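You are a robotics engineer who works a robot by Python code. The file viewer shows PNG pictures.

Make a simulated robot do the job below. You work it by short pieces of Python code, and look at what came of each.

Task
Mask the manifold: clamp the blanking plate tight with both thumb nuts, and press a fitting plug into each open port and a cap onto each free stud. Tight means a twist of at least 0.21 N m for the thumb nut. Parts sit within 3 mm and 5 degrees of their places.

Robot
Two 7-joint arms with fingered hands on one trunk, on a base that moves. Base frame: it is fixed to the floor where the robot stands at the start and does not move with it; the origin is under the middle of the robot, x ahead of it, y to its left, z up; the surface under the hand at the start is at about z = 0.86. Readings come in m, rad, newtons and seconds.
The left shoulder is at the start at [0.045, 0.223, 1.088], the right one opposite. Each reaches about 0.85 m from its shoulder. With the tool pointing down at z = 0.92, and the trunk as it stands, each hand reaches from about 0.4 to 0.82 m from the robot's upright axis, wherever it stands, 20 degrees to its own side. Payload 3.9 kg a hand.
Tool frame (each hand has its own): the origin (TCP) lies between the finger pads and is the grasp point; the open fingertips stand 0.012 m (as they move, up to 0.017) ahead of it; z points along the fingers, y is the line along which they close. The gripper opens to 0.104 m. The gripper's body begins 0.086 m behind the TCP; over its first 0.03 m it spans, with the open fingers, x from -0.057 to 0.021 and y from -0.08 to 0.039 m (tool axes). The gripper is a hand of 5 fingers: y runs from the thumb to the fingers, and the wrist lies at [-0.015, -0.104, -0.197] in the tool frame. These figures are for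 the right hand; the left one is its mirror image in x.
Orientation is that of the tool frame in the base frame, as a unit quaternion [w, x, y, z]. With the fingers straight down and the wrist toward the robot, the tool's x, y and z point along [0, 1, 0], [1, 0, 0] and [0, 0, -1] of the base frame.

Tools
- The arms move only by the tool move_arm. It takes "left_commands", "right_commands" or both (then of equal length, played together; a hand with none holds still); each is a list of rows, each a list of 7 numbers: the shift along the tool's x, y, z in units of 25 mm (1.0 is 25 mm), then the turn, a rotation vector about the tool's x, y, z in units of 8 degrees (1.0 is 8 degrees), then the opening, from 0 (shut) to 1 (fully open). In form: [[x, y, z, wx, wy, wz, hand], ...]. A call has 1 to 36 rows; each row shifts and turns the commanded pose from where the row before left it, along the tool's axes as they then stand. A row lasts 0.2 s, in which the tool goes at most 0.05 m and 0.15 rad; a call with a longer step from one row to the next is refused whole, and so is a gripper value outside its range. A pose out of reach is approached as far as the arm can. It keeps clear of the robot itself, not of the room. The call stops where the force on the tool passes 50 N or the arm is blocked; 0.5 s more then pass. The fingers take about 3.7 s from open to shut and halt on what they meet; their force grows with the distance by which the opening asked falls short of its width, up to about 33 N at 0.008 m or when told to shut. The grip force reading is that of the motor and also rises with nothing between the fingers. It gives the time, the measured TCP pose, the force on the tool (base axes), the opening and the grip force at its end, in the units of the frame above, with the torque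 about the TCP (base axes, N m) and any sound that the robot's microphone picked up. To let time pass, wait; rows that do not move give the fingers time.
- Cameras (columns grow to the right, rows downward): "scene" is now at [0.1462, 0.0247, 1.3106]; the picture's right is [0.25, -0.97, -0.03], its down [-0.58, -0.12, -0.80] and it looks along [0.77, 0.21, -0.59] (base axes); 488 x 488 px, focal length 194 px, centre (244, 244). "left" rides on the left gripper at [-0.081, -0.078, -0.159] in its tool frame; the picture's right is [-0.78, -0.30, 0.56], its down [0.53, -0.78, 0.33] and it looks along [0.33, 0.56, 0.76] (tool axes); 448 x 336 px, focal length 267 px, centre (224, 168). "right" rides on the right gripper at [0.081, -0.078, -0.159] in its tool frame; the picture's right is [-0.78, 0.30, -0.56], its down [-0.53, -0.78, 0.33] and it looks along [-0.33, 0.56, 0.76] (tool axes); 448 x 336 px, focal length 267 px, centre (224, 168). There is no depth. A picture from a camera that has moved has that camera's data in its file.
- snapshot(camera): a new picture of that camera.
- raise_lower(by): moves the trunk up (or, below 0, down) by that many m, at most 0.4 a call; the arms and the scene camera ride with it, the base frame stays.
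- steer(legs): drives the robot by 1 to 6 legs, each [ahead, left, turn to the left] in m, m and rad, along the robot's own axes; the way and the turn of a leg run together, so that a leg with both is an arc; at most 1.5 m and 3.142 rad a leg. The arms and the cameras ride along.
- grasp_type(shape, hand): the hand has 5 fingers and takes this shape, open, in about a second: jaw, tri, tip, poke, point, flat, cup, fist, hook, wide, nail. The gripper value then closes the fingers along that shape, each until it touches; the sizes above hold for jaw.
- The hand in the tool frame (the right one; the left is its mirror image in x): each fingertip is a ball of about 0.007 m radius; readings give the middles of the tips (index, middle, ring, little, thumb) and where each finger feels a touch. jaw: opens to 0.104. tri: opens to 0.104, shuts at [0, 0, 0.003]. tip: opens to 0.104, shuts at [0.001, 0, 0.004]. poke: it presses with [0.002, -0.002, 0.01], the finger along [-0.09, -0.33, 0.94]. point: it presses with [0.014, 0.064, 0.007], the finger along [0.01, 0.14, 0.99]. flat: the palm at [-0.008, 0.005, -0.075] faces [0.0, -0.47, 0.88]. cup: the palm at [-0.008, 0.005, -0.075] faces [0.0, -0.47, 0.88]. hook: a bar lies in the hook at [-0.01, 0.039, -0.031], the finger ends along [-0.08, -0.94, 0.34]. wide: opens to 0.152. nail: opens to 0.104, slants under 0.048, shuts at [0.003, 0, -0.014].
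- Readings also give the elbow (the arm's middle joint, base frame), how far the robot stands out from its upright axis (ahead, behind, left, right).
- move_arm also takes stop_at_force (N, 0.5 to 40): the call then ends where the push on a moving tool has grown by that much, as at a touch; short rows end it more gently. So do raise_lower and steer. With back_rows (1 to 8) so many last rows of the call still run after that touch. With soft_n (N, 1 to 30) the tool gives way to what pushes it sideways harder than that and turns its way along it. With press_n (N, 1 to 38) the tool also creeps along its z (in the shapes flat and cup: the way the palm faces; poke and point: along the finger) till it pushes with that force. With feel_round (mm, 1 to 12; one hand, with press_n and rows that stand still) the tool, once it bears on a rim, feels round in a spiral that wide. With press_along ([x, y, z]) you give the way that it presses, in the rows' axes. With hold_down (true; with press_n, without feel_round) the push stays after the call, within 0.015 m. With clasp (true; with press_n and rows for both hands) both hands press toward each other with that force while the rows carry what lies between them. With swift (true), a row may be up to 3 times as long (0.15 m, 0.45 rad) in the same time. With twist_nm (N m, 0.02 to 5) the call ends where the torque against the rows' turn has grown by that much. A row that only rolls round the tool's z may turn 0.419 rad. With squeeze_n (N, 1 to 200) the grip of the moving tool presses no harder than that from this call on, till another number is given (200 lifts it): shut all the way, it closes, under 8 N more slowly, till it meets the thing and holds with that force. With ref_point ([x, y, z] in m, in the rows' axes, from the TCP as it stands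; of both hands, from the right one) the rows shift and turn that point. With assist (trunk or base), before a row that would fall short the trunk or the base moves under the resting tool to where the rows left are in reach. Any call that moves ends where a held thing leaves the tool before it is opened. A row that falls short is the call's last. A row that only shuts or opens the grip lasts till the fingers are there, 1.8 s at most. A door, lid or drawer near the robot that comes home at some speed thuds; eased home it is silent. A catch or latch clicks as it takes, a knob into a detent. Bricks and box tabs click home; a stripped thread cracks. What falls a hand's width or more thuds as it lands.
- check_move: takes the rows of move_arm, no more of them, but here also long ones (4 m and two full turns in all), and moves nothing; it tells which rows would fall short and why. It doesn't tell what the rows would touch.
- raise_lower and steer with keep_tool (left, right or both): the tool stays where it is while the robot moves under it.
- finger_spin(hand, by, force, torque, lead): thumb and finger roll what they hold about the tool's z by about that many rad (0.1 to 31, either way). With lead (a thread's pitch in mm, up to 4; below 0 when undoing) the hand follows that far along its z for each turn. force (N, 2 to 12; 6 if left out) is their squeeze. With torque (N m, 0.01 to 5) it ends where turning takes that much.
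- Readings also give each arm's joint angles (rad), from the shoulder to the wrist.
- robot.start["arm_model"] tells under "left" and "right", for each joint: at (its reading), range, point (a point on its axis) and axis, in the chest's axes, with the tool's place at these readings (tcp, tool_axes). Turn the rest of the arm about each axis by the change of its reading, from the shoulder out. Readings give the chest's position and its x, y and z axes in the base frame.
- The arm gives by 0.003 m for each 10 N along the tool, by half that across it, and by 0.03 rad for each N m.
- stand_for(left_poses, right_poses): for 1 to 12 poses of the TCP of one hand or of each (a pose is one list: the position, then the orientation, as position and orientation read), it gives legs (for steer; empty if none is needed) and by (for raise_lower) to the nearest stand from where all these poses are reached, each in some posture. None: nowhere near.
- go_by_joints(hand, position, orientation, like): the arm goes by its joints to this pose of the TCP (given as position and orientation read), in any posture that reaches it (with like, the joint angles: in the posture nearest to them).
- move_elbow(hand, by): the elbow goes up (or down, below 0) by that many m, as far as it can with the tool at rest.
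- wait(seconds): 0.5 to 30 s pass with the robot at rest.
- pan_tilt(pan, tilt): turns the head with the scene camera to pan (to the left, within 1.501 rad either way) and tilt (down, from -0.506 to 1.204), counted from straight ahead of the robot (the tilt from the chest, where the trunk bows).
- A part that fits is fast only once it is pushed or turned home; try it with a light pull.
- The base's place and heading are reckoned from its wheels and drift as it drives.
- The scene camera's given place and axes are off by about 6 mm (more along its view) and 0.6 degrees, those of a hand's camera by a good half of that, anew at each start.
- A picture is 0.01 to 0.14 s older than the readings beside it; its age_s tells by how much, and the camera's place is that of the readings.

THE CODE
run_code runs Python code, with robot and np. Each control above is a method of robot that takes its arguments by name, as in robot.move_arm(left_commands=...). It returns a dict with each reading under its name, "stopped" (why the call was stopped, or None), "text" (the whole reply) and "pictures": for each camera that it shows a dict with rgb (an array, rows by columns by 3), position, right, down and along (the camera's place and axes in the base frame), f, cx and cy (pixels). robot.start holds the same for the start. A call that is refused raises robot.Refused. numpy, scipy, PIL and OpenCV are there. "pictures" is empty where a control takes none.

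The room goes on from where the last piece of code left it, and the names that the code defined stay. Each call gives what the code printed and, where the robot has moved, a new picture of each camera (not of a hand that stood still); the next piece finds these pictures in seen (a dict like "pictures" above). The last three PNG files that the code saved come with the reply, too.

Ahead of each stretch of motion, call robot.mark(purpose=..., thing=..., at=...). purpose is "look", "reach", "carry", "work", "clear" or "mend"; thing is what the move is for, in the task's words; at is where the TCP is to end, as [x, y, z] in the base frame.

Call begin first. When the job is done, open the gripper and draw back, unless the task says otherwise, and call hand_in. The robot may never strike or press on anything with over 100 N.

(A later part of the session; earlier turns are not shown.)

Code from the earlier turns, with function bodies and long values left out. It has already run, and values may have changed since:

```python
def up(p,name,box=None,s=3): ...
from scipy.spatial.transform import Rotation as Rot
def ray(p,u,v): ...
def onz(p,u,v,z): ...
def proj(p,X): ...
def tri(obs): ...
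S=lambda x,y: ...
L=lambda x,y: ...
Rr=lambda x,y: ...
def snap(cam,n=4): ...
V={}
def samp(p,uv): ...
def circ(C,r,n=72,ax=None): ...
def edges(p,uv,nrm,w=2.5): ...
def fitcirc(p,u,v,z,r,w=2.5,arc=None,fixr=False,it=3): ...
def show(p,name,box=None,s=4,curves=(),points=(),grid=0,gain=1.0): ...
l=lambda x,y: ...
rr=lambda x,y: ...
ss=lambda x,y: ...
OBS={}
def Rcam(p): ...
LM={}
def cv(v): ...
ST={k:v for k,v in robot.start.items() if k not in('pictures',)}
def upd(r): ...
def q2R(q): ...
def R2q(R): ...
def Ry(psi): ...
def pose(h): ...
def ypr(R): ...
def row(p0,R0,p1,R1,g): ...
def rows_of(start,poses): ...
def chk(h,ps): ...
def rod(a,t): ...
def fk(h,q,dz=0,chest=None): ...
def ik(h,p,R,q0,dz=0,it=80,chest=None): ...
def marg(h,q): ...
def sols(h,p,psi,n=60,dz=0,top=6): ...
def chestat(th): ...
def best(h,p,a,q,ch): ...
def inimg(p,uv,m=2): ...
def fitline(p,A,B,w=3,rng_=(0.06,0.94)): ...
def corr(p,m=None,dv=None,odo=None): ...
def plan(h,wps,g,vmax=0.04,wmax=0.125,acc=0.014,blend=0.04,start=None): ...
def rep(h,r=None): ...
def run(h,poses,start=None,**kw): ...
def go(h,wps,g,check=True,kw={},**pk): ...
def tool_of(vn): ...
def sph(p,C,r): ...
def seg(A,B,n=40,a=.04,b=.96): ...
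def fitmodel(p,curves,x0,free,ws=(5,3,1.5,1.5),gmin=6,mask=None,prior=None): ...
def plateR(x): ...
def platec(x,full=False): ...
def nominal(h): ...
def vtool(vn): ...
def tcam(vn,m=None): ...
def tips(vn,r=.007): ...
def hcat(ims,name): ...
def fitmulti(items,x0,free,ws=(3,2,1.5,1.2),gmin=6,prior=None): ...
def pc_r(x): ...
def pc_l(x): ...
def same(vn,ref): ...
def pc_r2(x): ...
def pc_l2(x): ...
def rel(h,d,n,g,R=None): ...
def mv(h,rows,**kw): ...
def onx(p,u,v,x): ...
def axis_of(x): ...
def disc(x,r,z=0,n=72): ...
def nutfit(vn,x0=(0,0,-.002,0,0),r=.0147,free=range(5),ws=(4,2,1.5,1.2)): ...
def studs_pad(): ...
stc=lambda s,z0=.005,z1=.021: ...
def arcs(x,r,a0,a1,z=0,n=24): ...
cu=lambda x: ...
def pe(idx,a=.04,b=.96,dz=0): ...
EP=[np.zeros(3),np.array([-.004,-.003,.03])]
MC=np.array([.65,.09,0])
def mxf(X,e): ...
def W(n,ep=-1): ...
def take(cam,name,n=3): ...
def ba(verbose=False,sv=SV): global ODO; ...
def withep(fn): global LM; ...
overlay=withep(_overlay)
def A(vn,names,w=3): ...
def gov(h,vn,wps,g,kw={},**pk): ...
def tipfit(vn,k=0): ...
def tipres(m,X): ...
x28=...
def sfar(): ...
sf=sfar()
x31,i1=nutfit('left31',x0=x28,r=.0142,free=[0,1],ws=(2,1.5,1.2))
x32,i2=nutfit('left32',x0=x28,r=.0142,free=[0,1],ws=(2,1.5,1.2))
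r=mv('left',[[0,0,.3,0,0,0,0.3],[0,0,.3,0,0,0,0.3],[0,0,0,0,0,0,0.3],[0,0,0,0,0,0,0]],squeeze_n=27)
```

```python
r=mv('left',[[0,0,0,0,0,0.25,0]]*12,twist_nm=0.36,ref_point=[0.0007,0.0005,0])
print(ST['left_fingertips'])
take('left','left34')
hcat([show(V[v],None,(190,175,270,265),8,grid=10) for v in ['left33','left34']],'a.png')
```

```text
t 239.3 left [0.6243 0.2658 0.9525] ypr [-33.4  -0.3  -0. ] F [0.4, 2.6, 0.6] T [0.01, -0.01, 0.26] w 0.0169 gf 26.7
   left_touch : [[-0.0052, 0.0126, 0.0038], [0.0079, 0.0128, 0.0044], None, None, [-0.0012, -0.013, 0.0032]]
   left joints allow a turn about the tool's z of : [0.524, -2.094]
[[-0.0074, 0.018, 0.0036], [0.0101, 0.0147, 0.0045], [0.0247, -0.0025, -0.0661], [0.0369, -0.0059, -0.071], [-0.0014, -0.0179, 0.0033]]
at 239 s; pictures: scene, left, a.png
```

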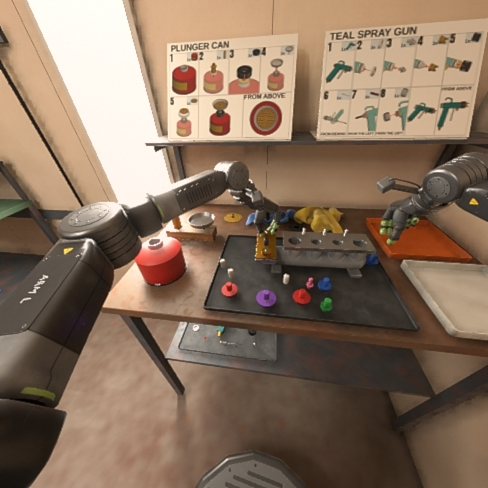

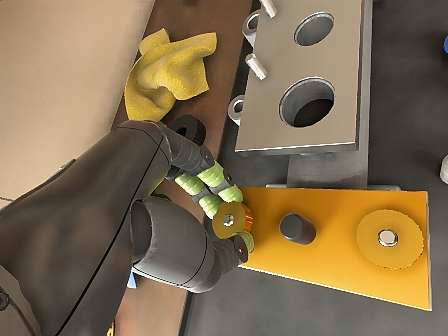

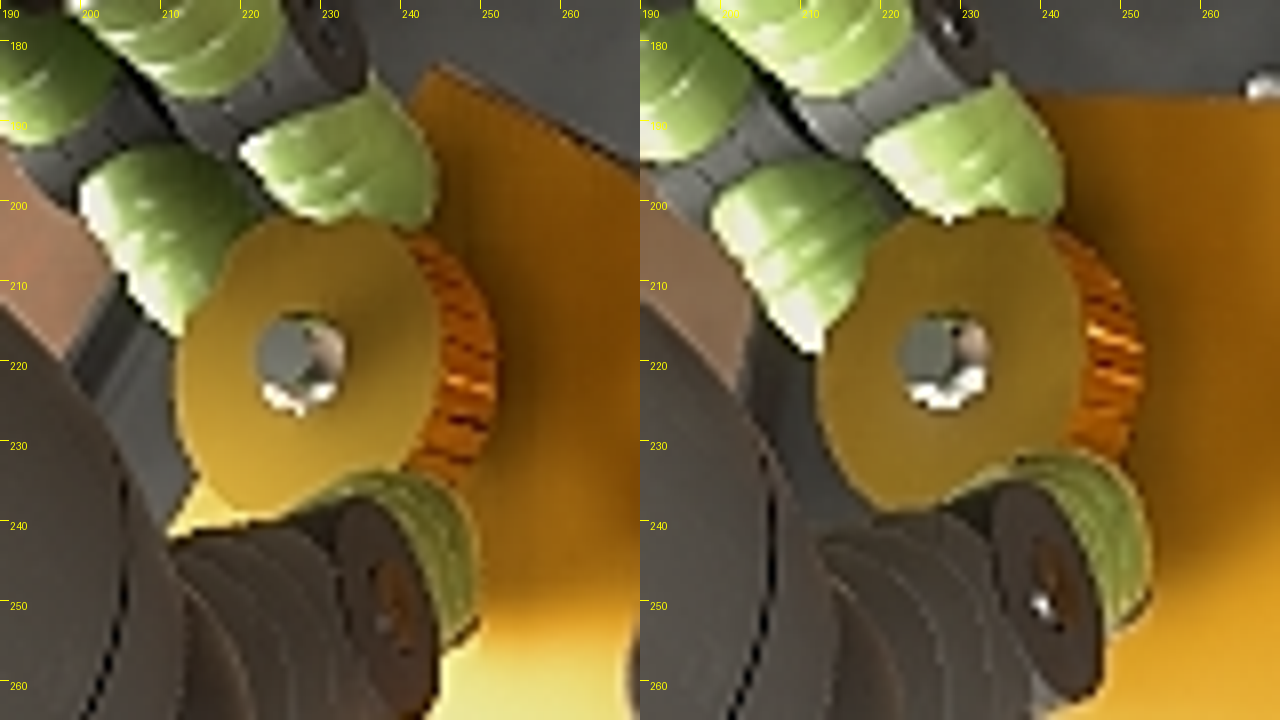

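```python
r=mv('left',[[0,0,0,0,0,0.21,0]]*3,twist_nm=0.14,ref_point=[0.0005,0.0005,0])
print(ST['left_fingertips'])
```

```text
t 240.2 left [0.6241 0.2658 0.9525] ypr [-38.4  -0.3  -0.1] F [1.3, 1.6, 0.6] T [-0.01, -0.01, 0.27] w 0.0169 gf 27.3
   left_touch : [[-0.0065, 0.0124, 0.0035], [0.0082, 0.0126, 0.0043], None, None, [-0.0005, -0.0125, 0.0019]]
   left joints allow a turn about the tool's z of : [0.524, -2.269]
[[-0.0074, 0.018, 0.0036], [0.0108, 0.0144, 0.0042], [0.0247, -0.0025, -0.0661], [0.0369, -0.0059, -0.071], [-0.0011, -0.0175, 0.0018]]
at 240 s; pictures: scene, left
```

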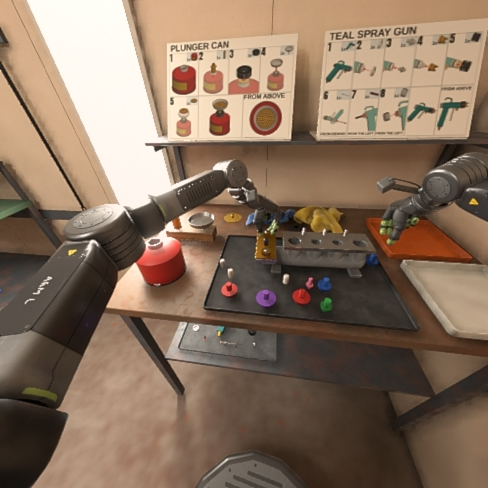

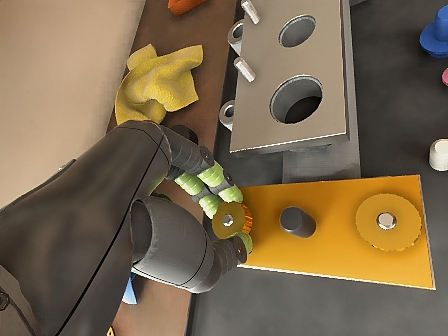

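```python
take('left','left35')
robot.mark(purpose='clear',thing='thumb nut',at=[0.624,0.266,1.0])
r=mv('left',[[0,0,-0.02,0,0,0,0.33]]); print(ST['left_fingertips'])
ims=[show(r['pictures']['left'],None,(150,120,300,330),2)] if 'left' in r['pictures'] else []
for i in range(4):
    q=robot.snapshot(camera='left')['pictures']['left']; ims.append(show(q,None,(150,120,300,330),2))
hcat(ims,'a.png')
```

```text
t 241.8 left [0.6238 0.2655 0.9527] ypr [-38.8  -0.2  -0.2] F [0.2, 0.0, 0.1] T [-0.02, 0.0, -0.01] w 0.0357 gf 0.0
   left joints allow a turn about the tool's z of : [0.349, -2.269]
[[-0.0086, 0.0242, 0.0032], [0.0092, 0.025, 0.0049], [0.0252, -0.0061, -0.0573], [0.037, -0.0079, -0.0632], [-0.0001, -0.0262, 0.0029]]
at 242 s; pictures: scene, left, a.png
```

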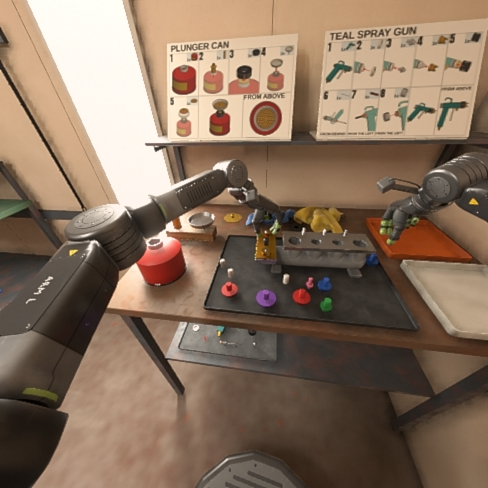

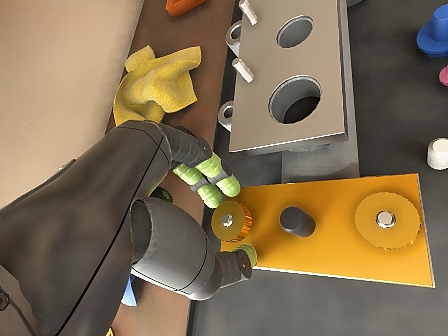

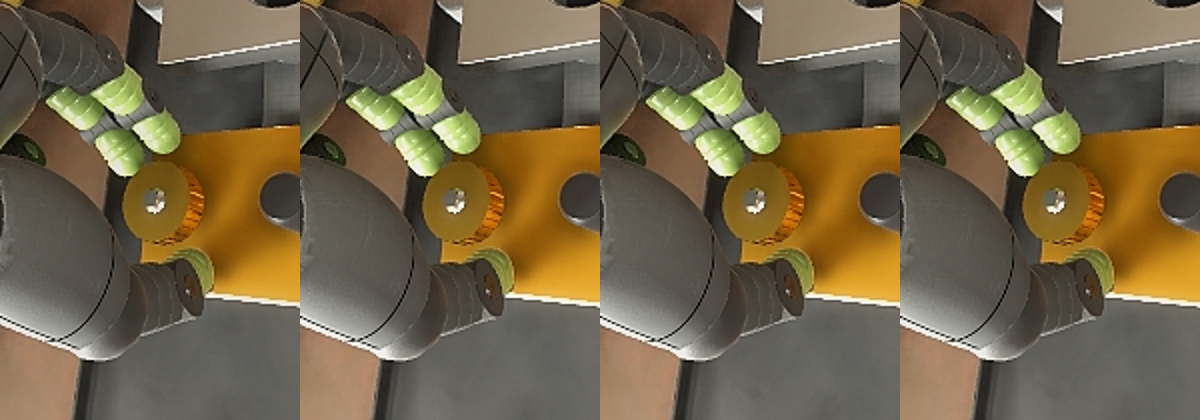

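```python
take('left','left36')
for vn in ['left30','left31','left34','left36']: A(vn,['port1','port2'],2.5)
ba()
T_={'cap1':[('right6',147/3,397/3),('right13',307/3,338/3),('left1',270+109/5,724/5),('left0',225+120/7,120+717/7),('right8',103/3,420/3)],
    'cap2':[('right6',65/3,564/3),('right13',247/3,480/3),('left1',270+263/5,738/5),('left0',225+317/7,120+718/7),('right8',40/3,571/3)],
    'cap3':[('right13',548/3,977/3),('left1',270+769/5,369/5),('left26',1203/3,773/3),('left25',1023/3,502/3),('right5',323/3,875/3)],
    'red1t':[('left0',180+484/4,982/4),('left1',270+414/5,850/5),('left25',853/3,941/3)],
    'red2t':[('left0',180+861/4,548/4),('left25',1254/3,498/3),('right1',239/5,70+913/5)],
    'blue1t':[('left0',180+858/4,339/4),('left25',1245/3,268/3),('right2',76/3,698/3),('right3',130/3,605/3),('right4',22,226.5)]}
for n,o in T_.items(): print(n,*tri([(cv(v),u,w) for v,u,w in o]))
for n in ['red1f','red2f','blue1f','blue2f','greenf','purplef','pinkf','pinkt','yellowf','yellowt','c1','nut1']: print(n,LM[n])
def mcv(vn):
    q=cv(vn); e=EP[V[vn]['ep']]; Z=rod([0,0,1],-e[2]); q['position']=Z@(q['position']-MC-[e[0],e[1],0])+MC
    for k in('right','down','along'): q[k]=Z@q[k]
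    return q
Pp=np.array([LM['port%d'%i] for i in (1,2,3,4)]); print(Pp,np.linalg.norm(np.diff(Pp,axis=0),axis=1))
uR=(Pp[3]-Pp[0]);uR/=np.linalg.norm(uR); uB=np.array([-uR[1],uR[0],0])
for n in ['tc1','tc2','tc3','tc4','boss1','boss2','port1','port2','port3','port4']: print(n,np.round([(LM[n]-Pp.mean(0))@uR,(LM[n]-Pp.mean(0))@uB],4))
S0=[(Pp[i]+Pp[i+1])/2+0.037*uB for i in range(3)]
def cyl(C,r,zs): return [circ(C+[0,0,z],r) for z in zs]
ims=[]
for vn,i in [('left29',0),('left31',0),('left36',0),('right6',0),('right5',1),('left29',1),('left36',1),('right9',2),('right24',2),('right16',0)]:
    p=mcv(vn); c=proj(p,S0[i]+[0,0,.01]); ims.append(show(p,None,(c[0]-22,c[1]-22,c[0]+22,c[1]+22),7,[proj(p,k) for j in range(3) for k in cyl(S0[j],.004,(0,.02))]))
hcat(ims[:5],'a.png');hcat(ims[5:],'b.png')
```

```text
left30 port1 [-0.8 -0.1] d=38.0 rms 0.17px 
left30 port2 [-1.  0.] d=29.2 rms 0.17px 
left31 port1 [0.1 0.5] d=37.8 rms 0.16px 
left31 port2 [-0.3  1. ] d=29.0 rms 0.15px 
left34 port1 [0.6 0.3] d=38.0 rms 0.21px 
left34 port2 [0.4 0.3] d=29.0 rms 0.22px 
left36 port1 [0.1 0.2] d=37.7 rms 0.22px 
left36 port2 [-0.1  0.8] d=28.7 rms 0.17px 
cost 221.6 dof 429 ep [-1.4 -3.5 34.6] [0.3 0.2 1.6] L [-1.9 -1.8  3.8 -1.3  1.2  2.4] R [-0.9  0.9  4.1  0.1 -7.9  4.7]
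  big resid left1 pc1 [-1.   0.5]
  big resid scene24 tc2 [ 1.  -0.1]
cap1 [0.4987 0.3626 0.8898] [array([0.3 , 0.23]), array([ 0.47, -0.65]), array([0.14, 0.12]), array([0.26, 0.  ]), array([-0.34, -0.19])]
cap2 [0.4747 0.3166 0.8882] [array([0.06, 0.83]), array([-0.18, -0.12]), array([-0.09,  0.05]), array([ 0.04, -0.16]), array([-0.14, -0.58])]
cap3 [0.5302 0.1584 0.8889] [array([0.94, 1.49]), array([-0.23,  0.64]), array([-0.8 , -0.72]), array([-0.16,  0.69]), array([ 0.95, -0.06])]
red1t [0.4179 0.2845 0.9025] [array([-0.46, -0.09]), array([0.14, 0.05]), array([0.44, 0.11])]
red2t [0.4874 0.1012 0.9028] [array([-0.1 ,  0.08]), array([-0.35, -0.22]), array([-0.05,  0.29])]
blue1t [0.5565 0.0559 0.9039] [array([ 0.27, -0.54]), array([0.22, 0.71]), array([ 0.08, -0.46]), array([-0.19,  0.92]), array([-1.04, -1.11])]
red1f [0.4175 0.2842 0.879 ]
red2f [0.4878 0.1006 0.879 ]
blue1f [0.5572 0.0553 0.8788]
blue2f [ 0.7306 -0.056   0.8788]
greenf [0.4885 0.0382 0.8784]
purplef [0.4399 0.1823 0.8788]
pinkf [0.5391 0.0929 0.8795]
pinkt [0.5397 0.0931 0.9006]
yellowf [ 0.7973 -0.0287  0.8898]
yellowt [ 0.8054 -0.0313  0.8989]
c1 [0.5388 0.0163 0.8691]
nut1 [0.4752 0.2395 0.8778]
[[0.6191 0.1748 0.9567]
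 [0.6417 0.1168 0.9567]
 [0.6643 0.0592 0.9567]
 [0.6865 0.0011 0.9567]] [0.0622 0.0619 0.0621]
tc1 [-0.1259  0.0505]
tc2 [-0.1262 -0.0331]
tc3 [ 0.127  -0.0323]
tc4 [0.1269 0.0513]
boss1 [-0.0573  0.0858]
boss2 [0.0534 0.0864]
port1 [-0.0932 -0.0001]
port2 [-0.0309 -0.    ]
port3 [0.031  0.0002]
port4 [ 0.0931 -0.0001]
at 242 s; pictures: a.png, b.png
```

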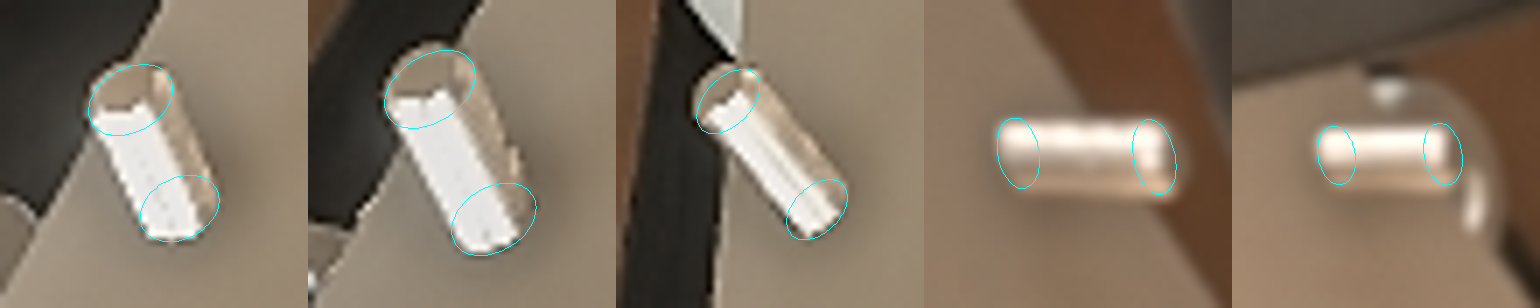

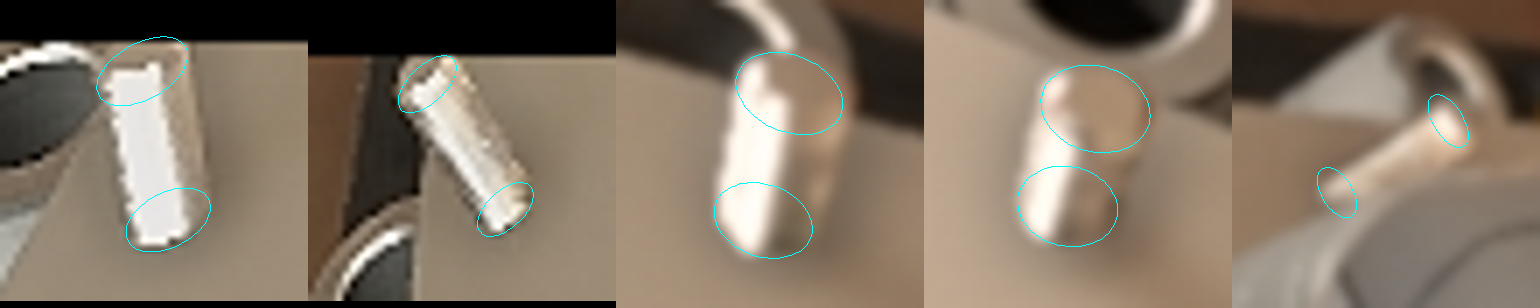

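```python
for i in range(3): LM['s%d'%(i+1)]=S0[i]
for n in ['cap1','cap2','cap3']:
    for v,u,w in T_[n]: OBS[v,n]=(u,w,0.7)
ba(['cap1','cap2','cap3'])
GY={'left':0.0015,'right':0.0035}
def gpos(h,n,psi,z): X=W(n); return np.array([X[0],X[1],z])-Ry(psi).apply([0,GY[h],0])
tg=gpos('left','red1f',10,0.8935); s0=vtool('left36')
robot.mark(purpose='reach',thing='plug',at=[float(x) for x in tg])
r=gov('left','left36',[(s0[0]+[0,0,.06],-36),(tg+[0,0,.075],10),(tg,10)],0.33,acc=0.01)
take('left','left37')
def plugfit(vn,x0,R,free,arc,ws=(5,3,1.5,1.2),hs=.024,rs=.008,stem=False):
    t=tcam(vn)
    cu=lambda x:[arcs(x,x[5],a,b,0,int((b-a)/4)) for a,b in arc]
    x=fitmulti([(t,cu)],np.r_[x0[:5],R],free,ws=ws,gmin=3)
    print('flange in tool',x[:3],'tilt',np.round(np.degrees(x[3:5]),1),'d %.1f'%(x[5]*2000)); c=proj(t,x[:3])
    return x,show(t,None,(c[0]-50,c[1]-55,c[0]+50,c[1]+55),6.5,[proj(t,k) for k in [disc(x,x[5]),disc(x,rs),disc(x,rs,-hs)]],[proj(t,k[i]) for k in cu(x) for i in(0,-1)],gain=1.3)
def intool(vn,X): s=vtool(vn); return s[1].inv().apply(X-s[0])
d=intool('left37',LM['red1f']); print(d)
x,i1=plugfit('left37',np.r_[d,0,0],.0222,[0,1,5],[(100,260)]); i1.save('b.png')
overlay('left37','a.png',None,2.5,names=['red1f','purplef','red2f'])
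```

```text
cost 233.1 dof 452 ep [-1.5 -3.4 34.8] [0.3 0.2 1.6] L [-1.8 -1.8  3.9 -1.2  1.1  2.4] R [-0.9  0.8  4.  -0.3 -7.7  4.7]
cap1 [0.4989 0.3632 0.8882] [0.6 0.7 1.3]
cap2 [0.4748 0.3167 0.8882] [0.5 0.6 1.3]
cap3 [0.5302 0.1583 0.8882] [0.5 0.4 1.3]
  big resid left1 pc1 [-1.   0.5]
  big resid scene24 tc2 [ 1.  -0.1]
t 244.9 left [0.4141 0.2861 0.8952] ypr [10.  -0.1  0.2] F [-0.2, -0.3, 0.1] T [0.0, -0.01, 0.0] w 0.0357 gf 0.1
   left joints allow a turn about the tool's z of : [3.84, -1.92]
[-0.0026  0.0036  0.0153]
fit n [40] med 0.15 sd [0.31 0.11 0.22]
flange in tool [-0.002   0.0027  0.0153] tilt [0. 0.] d 44.5
at 245 s; pictures: scene, left, b.png, a.png
```

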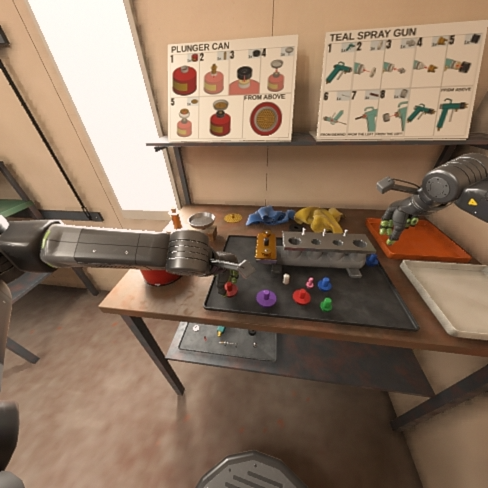

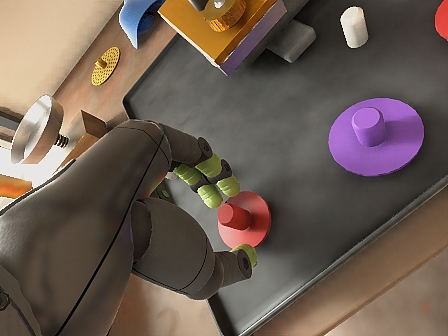

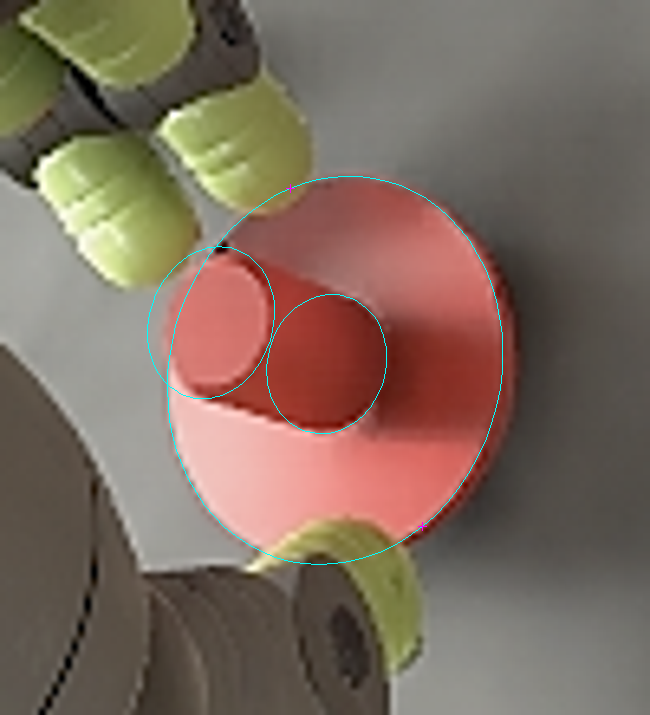

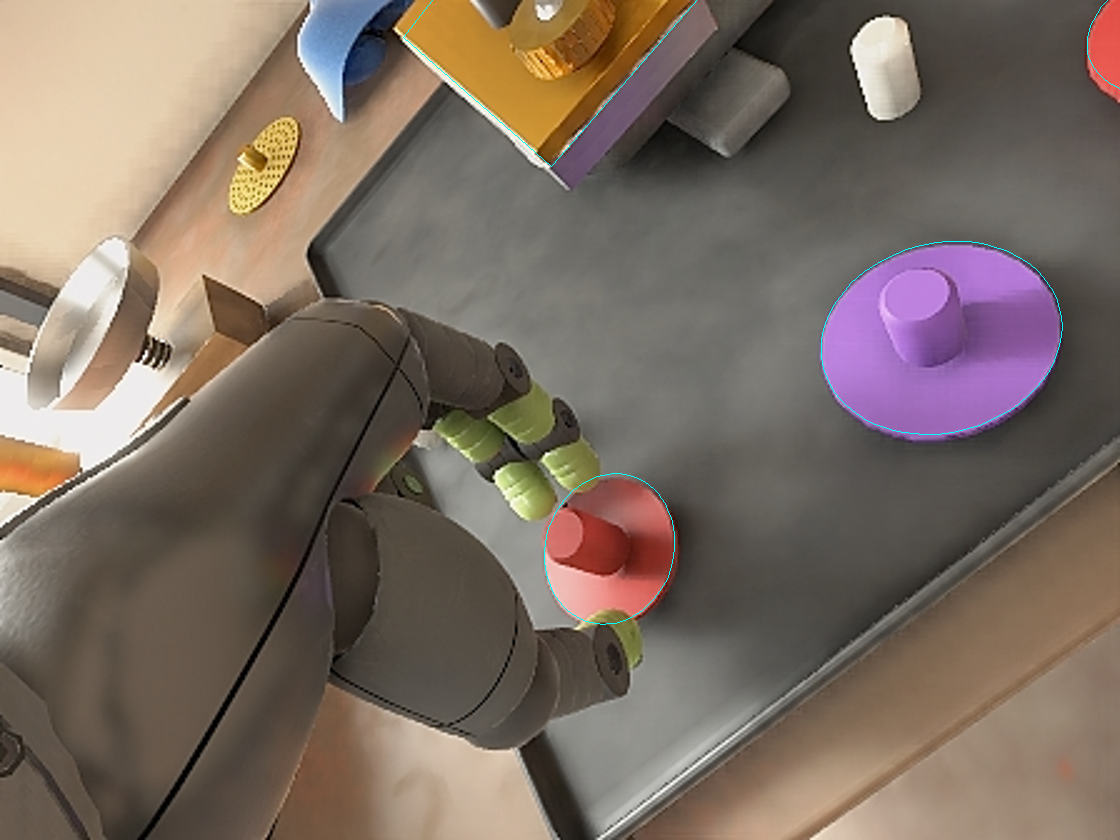

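```python
def close(h,x,zt,g0,sq):
    d=np.array([x[0],x[1]-GY[h],x[2]-zt])/.025
    return mv(h,[[float(d[0]),float(d[1]),float(d[2]),0,0,0,g0],[0,0,0,0,0,0,0]],squeeze_n=sq)
r=close('left',x,0.0145,0.25,18); print(ST['left_fingertips'])
take('left','left38')
x,i1=plugfit('left38',[0,.0015,.0145,0,0],.0222,[0,1],[(135,250),(300,390)])
tg=W('port1')+[0,0,.0145+.0155+.008]-Ry(15).apply([x[0],x[1],0])
robot.mark(purpose='carry',thing='plug',at=[float(tg[0]),float(tg[1]),0.974])
p0,_=pose('left')
assert ST['left_finger_force']>10 and 0.008<ST['left_gripper_width']<0.02
r=gov('left','left38',[(p0+[0,0,.06],10),(p0+[.04,-.02,.125],None),(tg+[0,0,.03],15),(tg,15)],0,acc=0.01,blend=0.03)
take('left','left39');take('right','right39');take('scene','scene39')
x,i2=plugfit('left39',x,.0222,[0,1],[(135,250),(300,390)]); hcat([i1,i2],'b.png')
overlay('left39','a.png',None,3,names=['port1','port2','port3','port4'])
```

```text
t 247.2 left [0.4172 0.2844 0.8944] ypr [10.  -0.1  0.2] F [0.0, 0.2, 0.5] T [0.03, 0.02, 0.01] w 0.0064 gf 13.8
   left_touch : [[-0.0057, 0.0057, 0.0037], [0.0061, 0.0059, 0.0029], None, None, [-0.0009, -0.0076, 0.0034]]
   left joints allow a turn about the tool's z of : [3.84, -1.92]
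[[-0.0088, 0.0091, 0.0048], [0.0094, 0.0086, 0.0027], [0.0255, -0.0069, -0.06], [0.0368, -0.0078, -0.0674], [-0.0006, -0.0125, 0.0021]]
fit n [47] med 0.27 sd [0.11 0.14]
flange in tool [0.0003 0.0009 0.0145] tilt [0. 0.] d 44.4
Traceback (most recent call last):
  File "code65", line 11, in <module>
    assert ST['left_finger_force']>10 and 0.008<ST['left_gripper_width']<0.02
           ^^^^^^^^^^^^^^^^^^^^^^^^^^^^^^^^^^^^^^^^^^^^^^^^^^^^^^^^^^^^^^^^^^
AssertionError
at 247 s; pictures: scene, left
```

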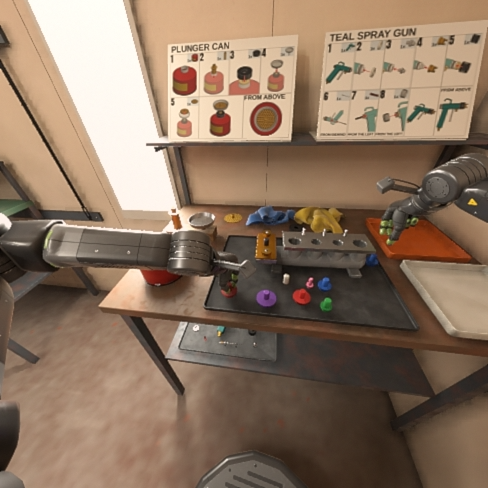

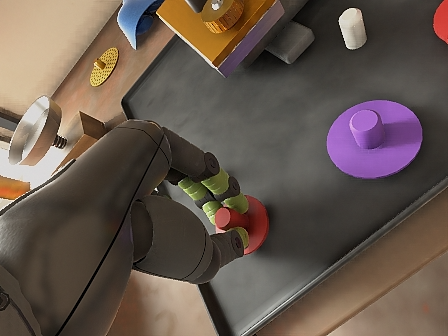

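```python
r=gov('left','left38',[(p0+[0,0,.06],10),(p0+[.04,-.02,.125],None),(tg+[0,0,.03],15),(tg,15)],0,acc=0.01,blend=0.03)
take('left','left39');take('right','right39');take('scene','scene39')
x,i2=plugfit('left39',x,.0222,[0,1],[(135,250),(300,390)]); hcat([i1,i2],'b.png')
overlay('left39','a.png',None,3,names=['port1','port2','port3','port4'])
```

```text
t 251.0 left [0.6129 0.1695 0.996 ] ypr [15.1 -0.2  0.1] F [-0.4, 0.1, 0.4] T [0.02, -0.01, -0.01] w 0.0056 gf 18.4
   left_touch : [[-0.0042, 0.008, 0.0049], [0.0061, 0.0062, 0.0057], None, None, [-0.0015, -0.0072, 0.0029]]
   left joints allow a turn about the tool's z of : [1.571, -1.222]
fit n [44] med 0.38 sd [0.11 0.17]
flange in tool [-0.0002 -0.0008  0.0145] tilt [0. 0.] d 44.4
at 251 s; pictures: scene, left, b.png, a.png
```

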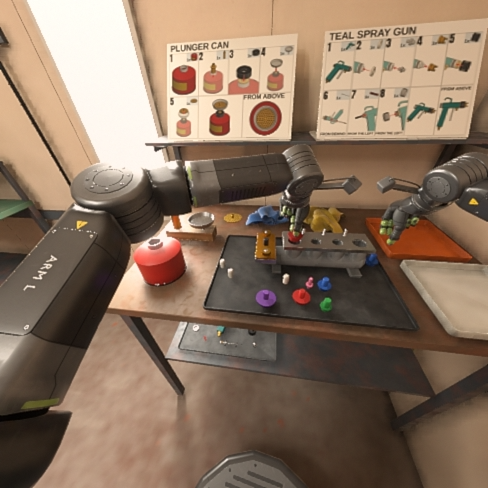

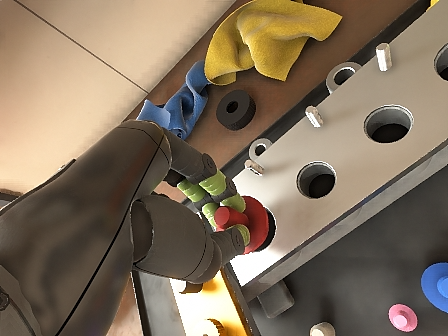

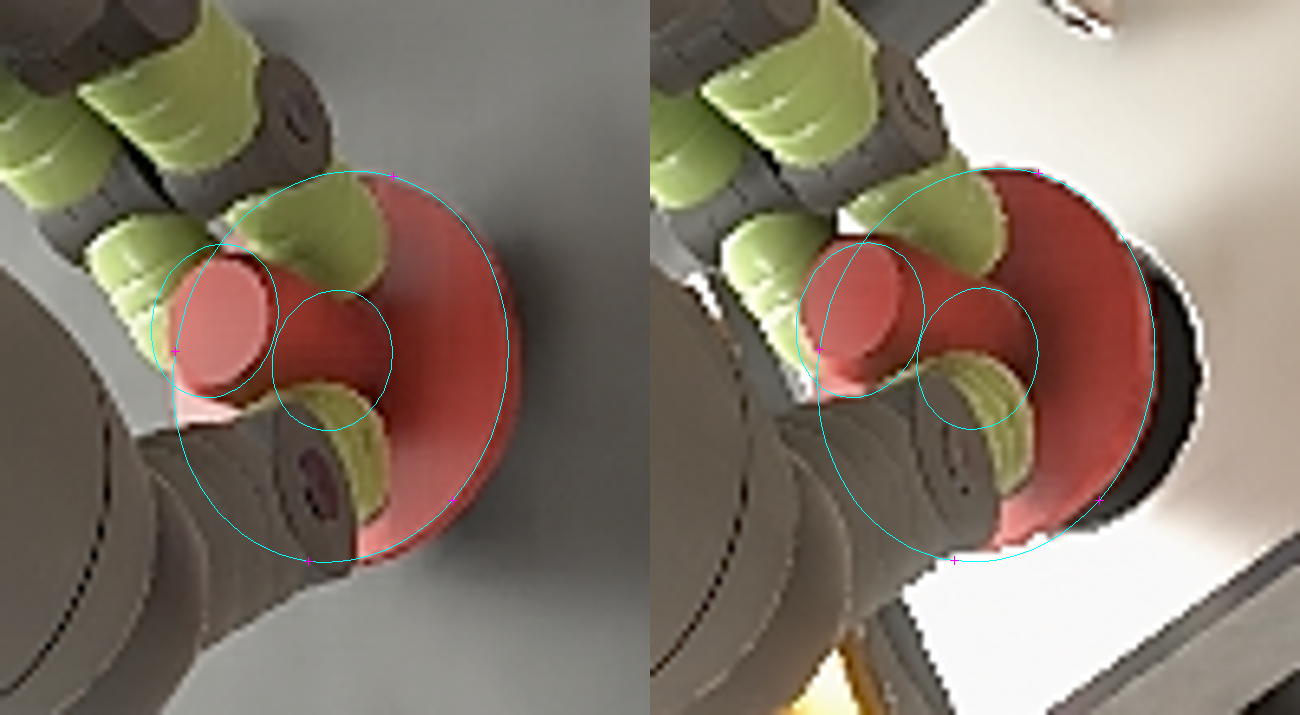

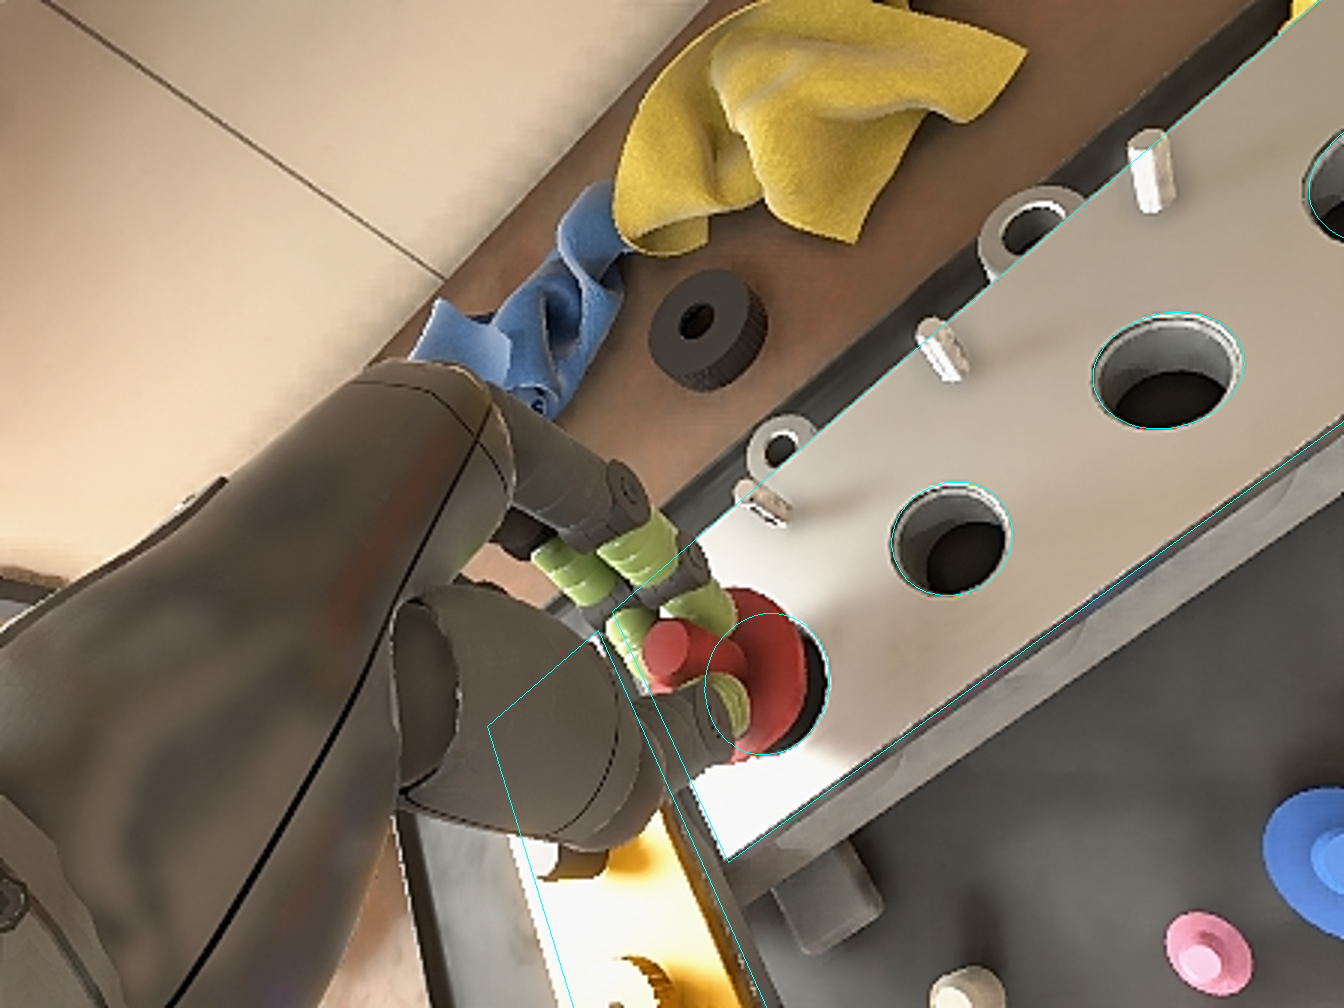

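```python
A('left39',['port2','port3','blue1f'],2.5); OBS['left39','tc2']=(727/3,857/3,.7); ba()
def plugm(h,top=(0,360),fl=(140,250)):
    # x: centre of flange top(3), tilt(2), R, stem top r, stem h, flange t
    m=(lambda a,b:(a,b)) if h=='left' else (lambda a,b:(180-b,180-a))
    return lambda x:[arcs(x,x[6],*m(*top),-x[7],40),arcs(x,x[5],*m(fl[0]+10,fl[1]),x[8],30),arcs(x,x[5],*m(175,235),0,15)]
def pshow(vn,x,extra=[]):
    t=tcam(vn); c=proj(t,x[:3])
    return show(t,None,(c[0]-42,c[1]-45,c[0]+42,c[1]+45),8,[proj(t,k) for k in [disc(x,x[5]),disc(x,x[5],x[8]),disc(x,x[6],-x[7])]+extra],gain=1.3)
xr=fitmulti([(tcam('left37'),lambda x:plugm('left')(x)+[arcs(x,x[5],290,370),arcs(x,x[5],100,130)])],[-.002,.0027,.0153,0,0,.0222,.0063,.022,.0025],[0,1,5,6,7,8],ws=(2,1.2,1,1),gmin=3); print(xr)
x0=xr.copy(); x0[:5]=[0,-.001,.0145,.1,0]
xa=fitmulti([(tcam('left39'),lambda x:plugm('left')(x)+[arcs(x,x[5],115,135,0,8)])],x0,range(5),ws=(2,1.2,1,1),gmin=3,prior=lambda x:[(x[2]-.0145)/.001]); print(xa,np.degrees(xa[3:5]))
hcat([pshow('left37',xr),pshow('left39',xa)],'a.png')
s0=vtool('left39'); p=cv('scene39'); wv=lambda k:s0[0]+s0[1].apply(k)
c=proj(p,wv(xa[:3])); show(p,'b.png',(c[0]-20,c[1]-20,c[0]+20,c[1]+20),20,[proj(p,wv(disc(xa,xa[5])))])
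```

```text
left39 port2 [-0.2  1.2] d=29.2 rms 0.13px 
left39 port3 [-0.2  1.1] d=29.2 rms 0.18px 
out blue1f
cost 238.7 dof 458 ep [-1.5 -3.4 34.6] [0.3 0.2 1.6] L [-1.8 -1.8  3.6 -1.8  0.8  2.2] R [-0.9  0.8  3.9 -0.1 -7.9  4.5]
  big resid left1 pc1 [-1.   0.5]
  big resid scene24 tc2 [ 1.  -0.1]
fit n [132] med 0.11 sd [0.09 0.1  0.06 0.07 0.21 0.35]
[-0.0021  0.0026  0.0153  0.      0.      0.0222  0.0065  0.0229  0.    ]
fit n [93] med 0.27 sd [ 0.25  0.37  0.87  9.28 16.39]
[-0.0028 -0.0037  0.0076  0.1123  0.0077  0.0222  0.0065  0.0229  0.    ] [6.4365 0.4428]
at 251 s; pictures: a.png, b.png
```

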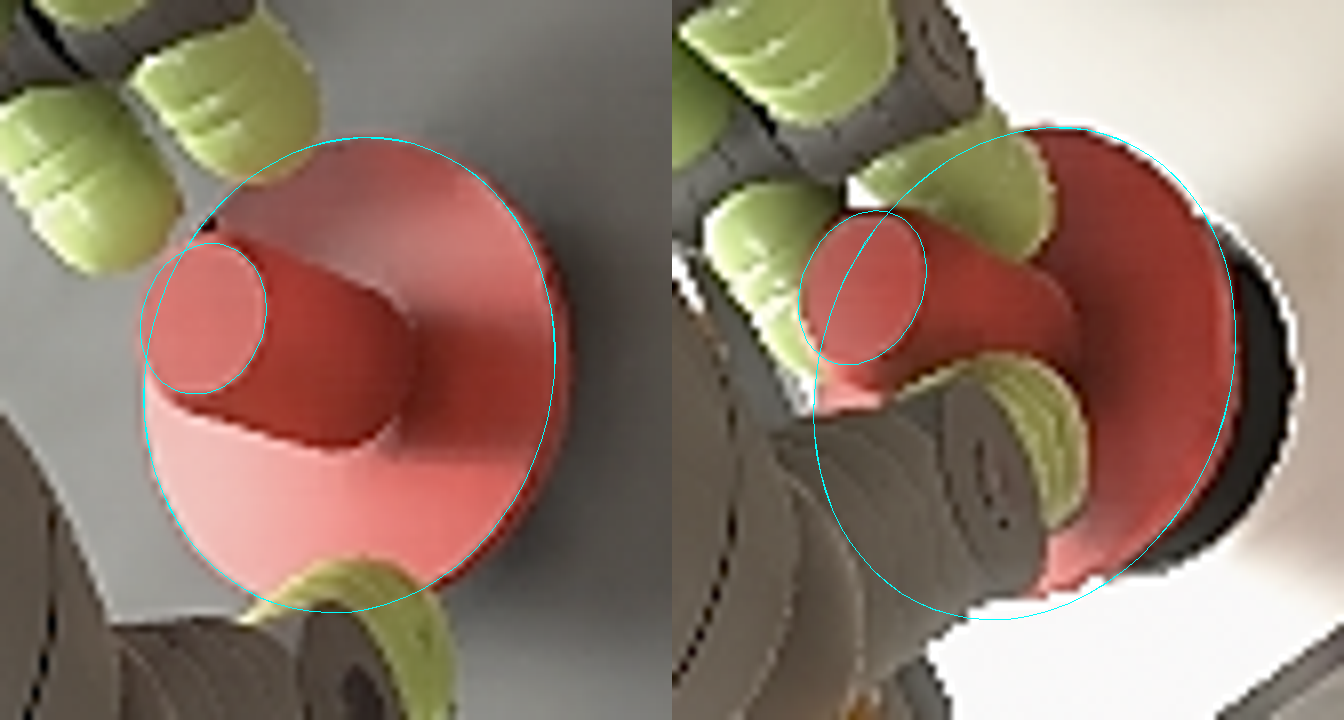

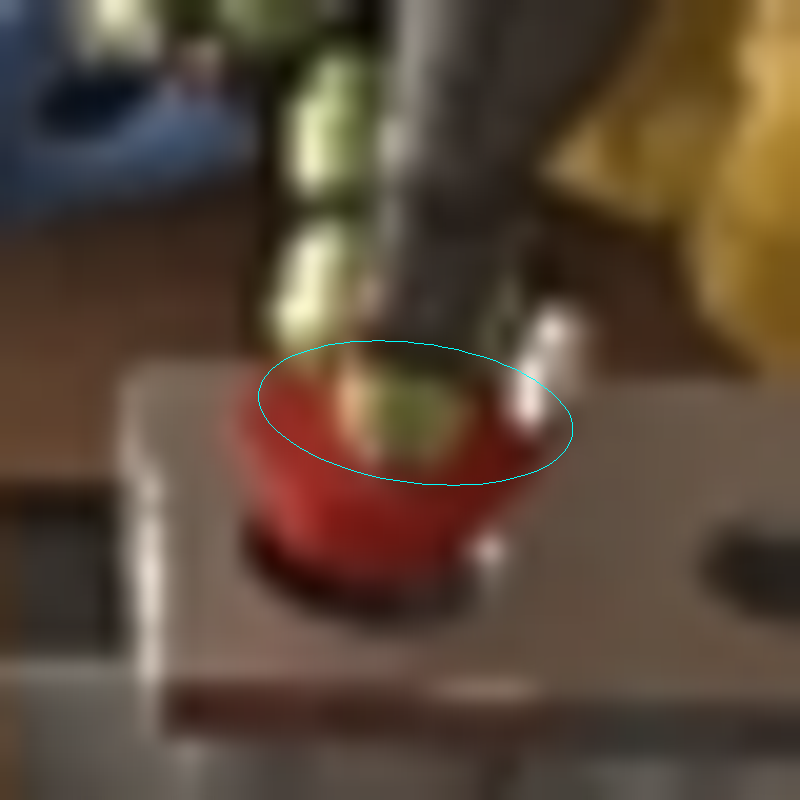

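```python
def plugm(h,top=(0,360),fl=(140,250)):
    m=(lambda a,b:(a,b)) if h=='left' else (lambda a,b:(180-b,180-a))
    return lambda x:[arcs(x,x[6],*m(*top),-x[7],40),arcs(x,x[5],*m(*fl),x[8],40)]
xr[8]=.0028
xr=fitmulti([(tcam('left37'),plugm('left'))],xr,[8],ws=(1,1),gmin=3); print(xr)
x0=xr.copy(); x0[:5]=[0,-.001,.014,.11,0]
xa=fitmulti([(tcam('left39'),plugm('left',fl=(120,250)))],x0,[0,1,3,4],ws=(2,1.2,1,1),gmin=3); print(xa,np.degrees(xa[3:5]))
def sceneshow(vs,vn,x,rb,hb=.0155):
    s0=vtool(vn); p=cv(vs); wv=lambda k:s0[0]+s0[1].apply(k); c=proj(p,wv(x[:3]))
    return show(p,None,(c[0]-18,c[1]-18,c[0]+18,c[1]+18),20,[proj(p,wv(disc(x,x[5]))),proj(p,wv(disc(x,rb,hb)))],gain=1.3)
A('scene39',['purplef','red2f','blue1f'],2); ba()
hcat([pshow('left39',xa),sceneshow('scene39','left39',xa,.0155)],'a.png')
def place_pose(vn,x,target,psi=None):
    """tool pose that puts the held part's reference point x[:3] on target with its axis upright"""
    s0=vtool(vn); R=s0[1] if psi is None else Ry(psi); a=R.apply(axis_of(x).apply([0,0,1.]))
    v=np.cross(a,[0,0,-1.]); R2=Rot.from_rotvec(v/max(np.linalg.norm(v),1e-9)*np.arcsin(np.linalg.norm(v)))*R
    return np.array(target)-R2.apply(x[:3]),R2
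tp,tR=place_pose('left39',xa,W('port1')+[0,0,.0028]); print(tp,ypr(tR),vtool('left39')[0])
```

```text
fit n [79] med 0.17 sd [0.22]
[-0.0021  0.0026  0.0153  0.      0.      0.0222  0.0065  0.0229  0.0034]
fit n [80] med 0.22 sd [ 0.14  0.21 10.37  7.78]
[0.0006 0.0004 0.014  0.0682 0.0061 0.0222 0.0065 0.0229 0.0034] [3.9078 0.3497]
scene39 purplef [ 0.2 -0.5] d=53.4 rms 0.10px 
scene39 red2f [ 0.5 -0.4] d=46.0 rms 0.11px 
scene39 blue1f [ 0.4 -0.2] d=36.5 rms 0.12px 
cost 239.1 dof 464 ep [-1.5 -3.4 34.6] [0.3 0.2 1.6] L [-1.8 -1.8  3.6 -1.9  0.8  2.1] R [-0.9  0.8  3.9 -0.1 -8.   4.5]
  big resid left1 pc1 [-1.   0.5]
  big resid scene24 tc2 [ 1.  -0.1]
[0.6135 0.1694 0.9735] [15.1126 -3.9077 -0.3503] [0.6126 0.169  0.9955]
at 251 s; pictures: a.png
```

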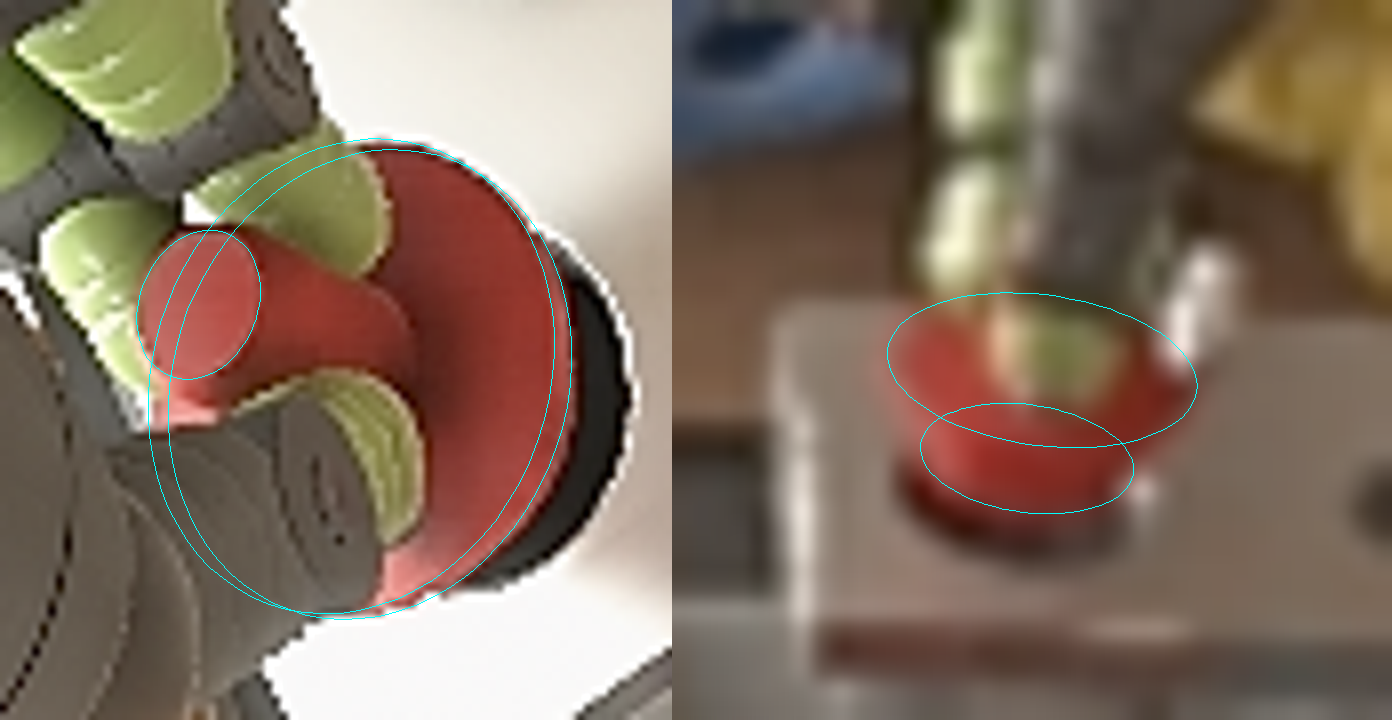

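```python
xa[3]=np.radians(4.5)
def insert(h,vn,x,target,above,over=0.002,F=5,step=0.004,psi=None):
    s0=vtool(vn); tp,tR=place_pose(vn,x,target,psi); n=int(np.ceil((above+over)/step))
    ps=plan(h,[(tp+[0,0,above],tR)],0,vmax=0.005,wmax=0.04,acc=0.005,start=s0)+[(tp+[0,0,z],tR,0) for z in np.linspace(above,-over,n+1)[1:]]
    print('seated TCP',tp); return run(h,ps,start=s0,stop_at_force=F)
r=insert('left','left39',xa,W('port1')+[0,0,.003],0.018)
take('left','left40');take('scene','scene40'); A('left40',['port2','port3'],3); ba(); print(vtool('left40')[0])
xb=fitmulti([(tcam('left40'),plugm('left',fl=(120,250)))],xa,[0,1,3,4],ws=(2,1.2,1,1),gmin=3); print(xb,np.degrees(xb[3:5]))
hcat([pshow('left40',xb),sceneshow('scene40','left40',xb,.0155)],'a.png')
```

```text
seated TCP [0.6133 0.1694 0.9737]
t 252.9 left [0.6139 0.1704 0.9798] ypr [15.1 -4.2 -0.4] F [-1.3, 2.0, -1.1] T [0.01, 0.09, 0.0] w 0.0053 gf 17.2
  STOPPED stopped in row 7 (left hand): the force on the tool changed by as much as was asked; the commanded pose now lies on the row's line, as far along as the tool got
   left_touch : [[-0.0075, 0.0043, 0.0034], [0.0048, 0.006, 0.0033], None, None, [-0.0008, -0.007, 0.0031]]
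   left joints allow a turn about the tool's z of : [1.745, -1.222]
   stopped in row 7 (left hand) : the force on the tool changed by as much as was asked; the commanded pose now lies on the row's line, as far along as the tool got
left40 port2 [-0.2  1.2] d=29.4 rms 0.18px 
left40 port3 [-0.  1.] d=29.2 rms 0.12px 
cost 240.7 dof 468 ep [-1.5 -3.4 34.7] [0.3 0.2 1.6] L [-1.7 -1.9  3.4 -2.   0.5  2. ] R [-0.9  0.8  3.7  0.1 -8.   4.3]
  big resid left1 pc1 [-1.   0.5]
  big resid scene24 tc2 [ 1.  -0.1]
[0.6142 0.1698 0.9791]
fit n [80] med 0.11 sd [0.1  0.17 8.73 6.31]
[0.0004 0.0003 0.014  0.0826 0.0327 0.0222 0.0065 0.0229 0.0034] [4.7312 1.8759]
at 253 s; pictures: scene, left, a.png
```

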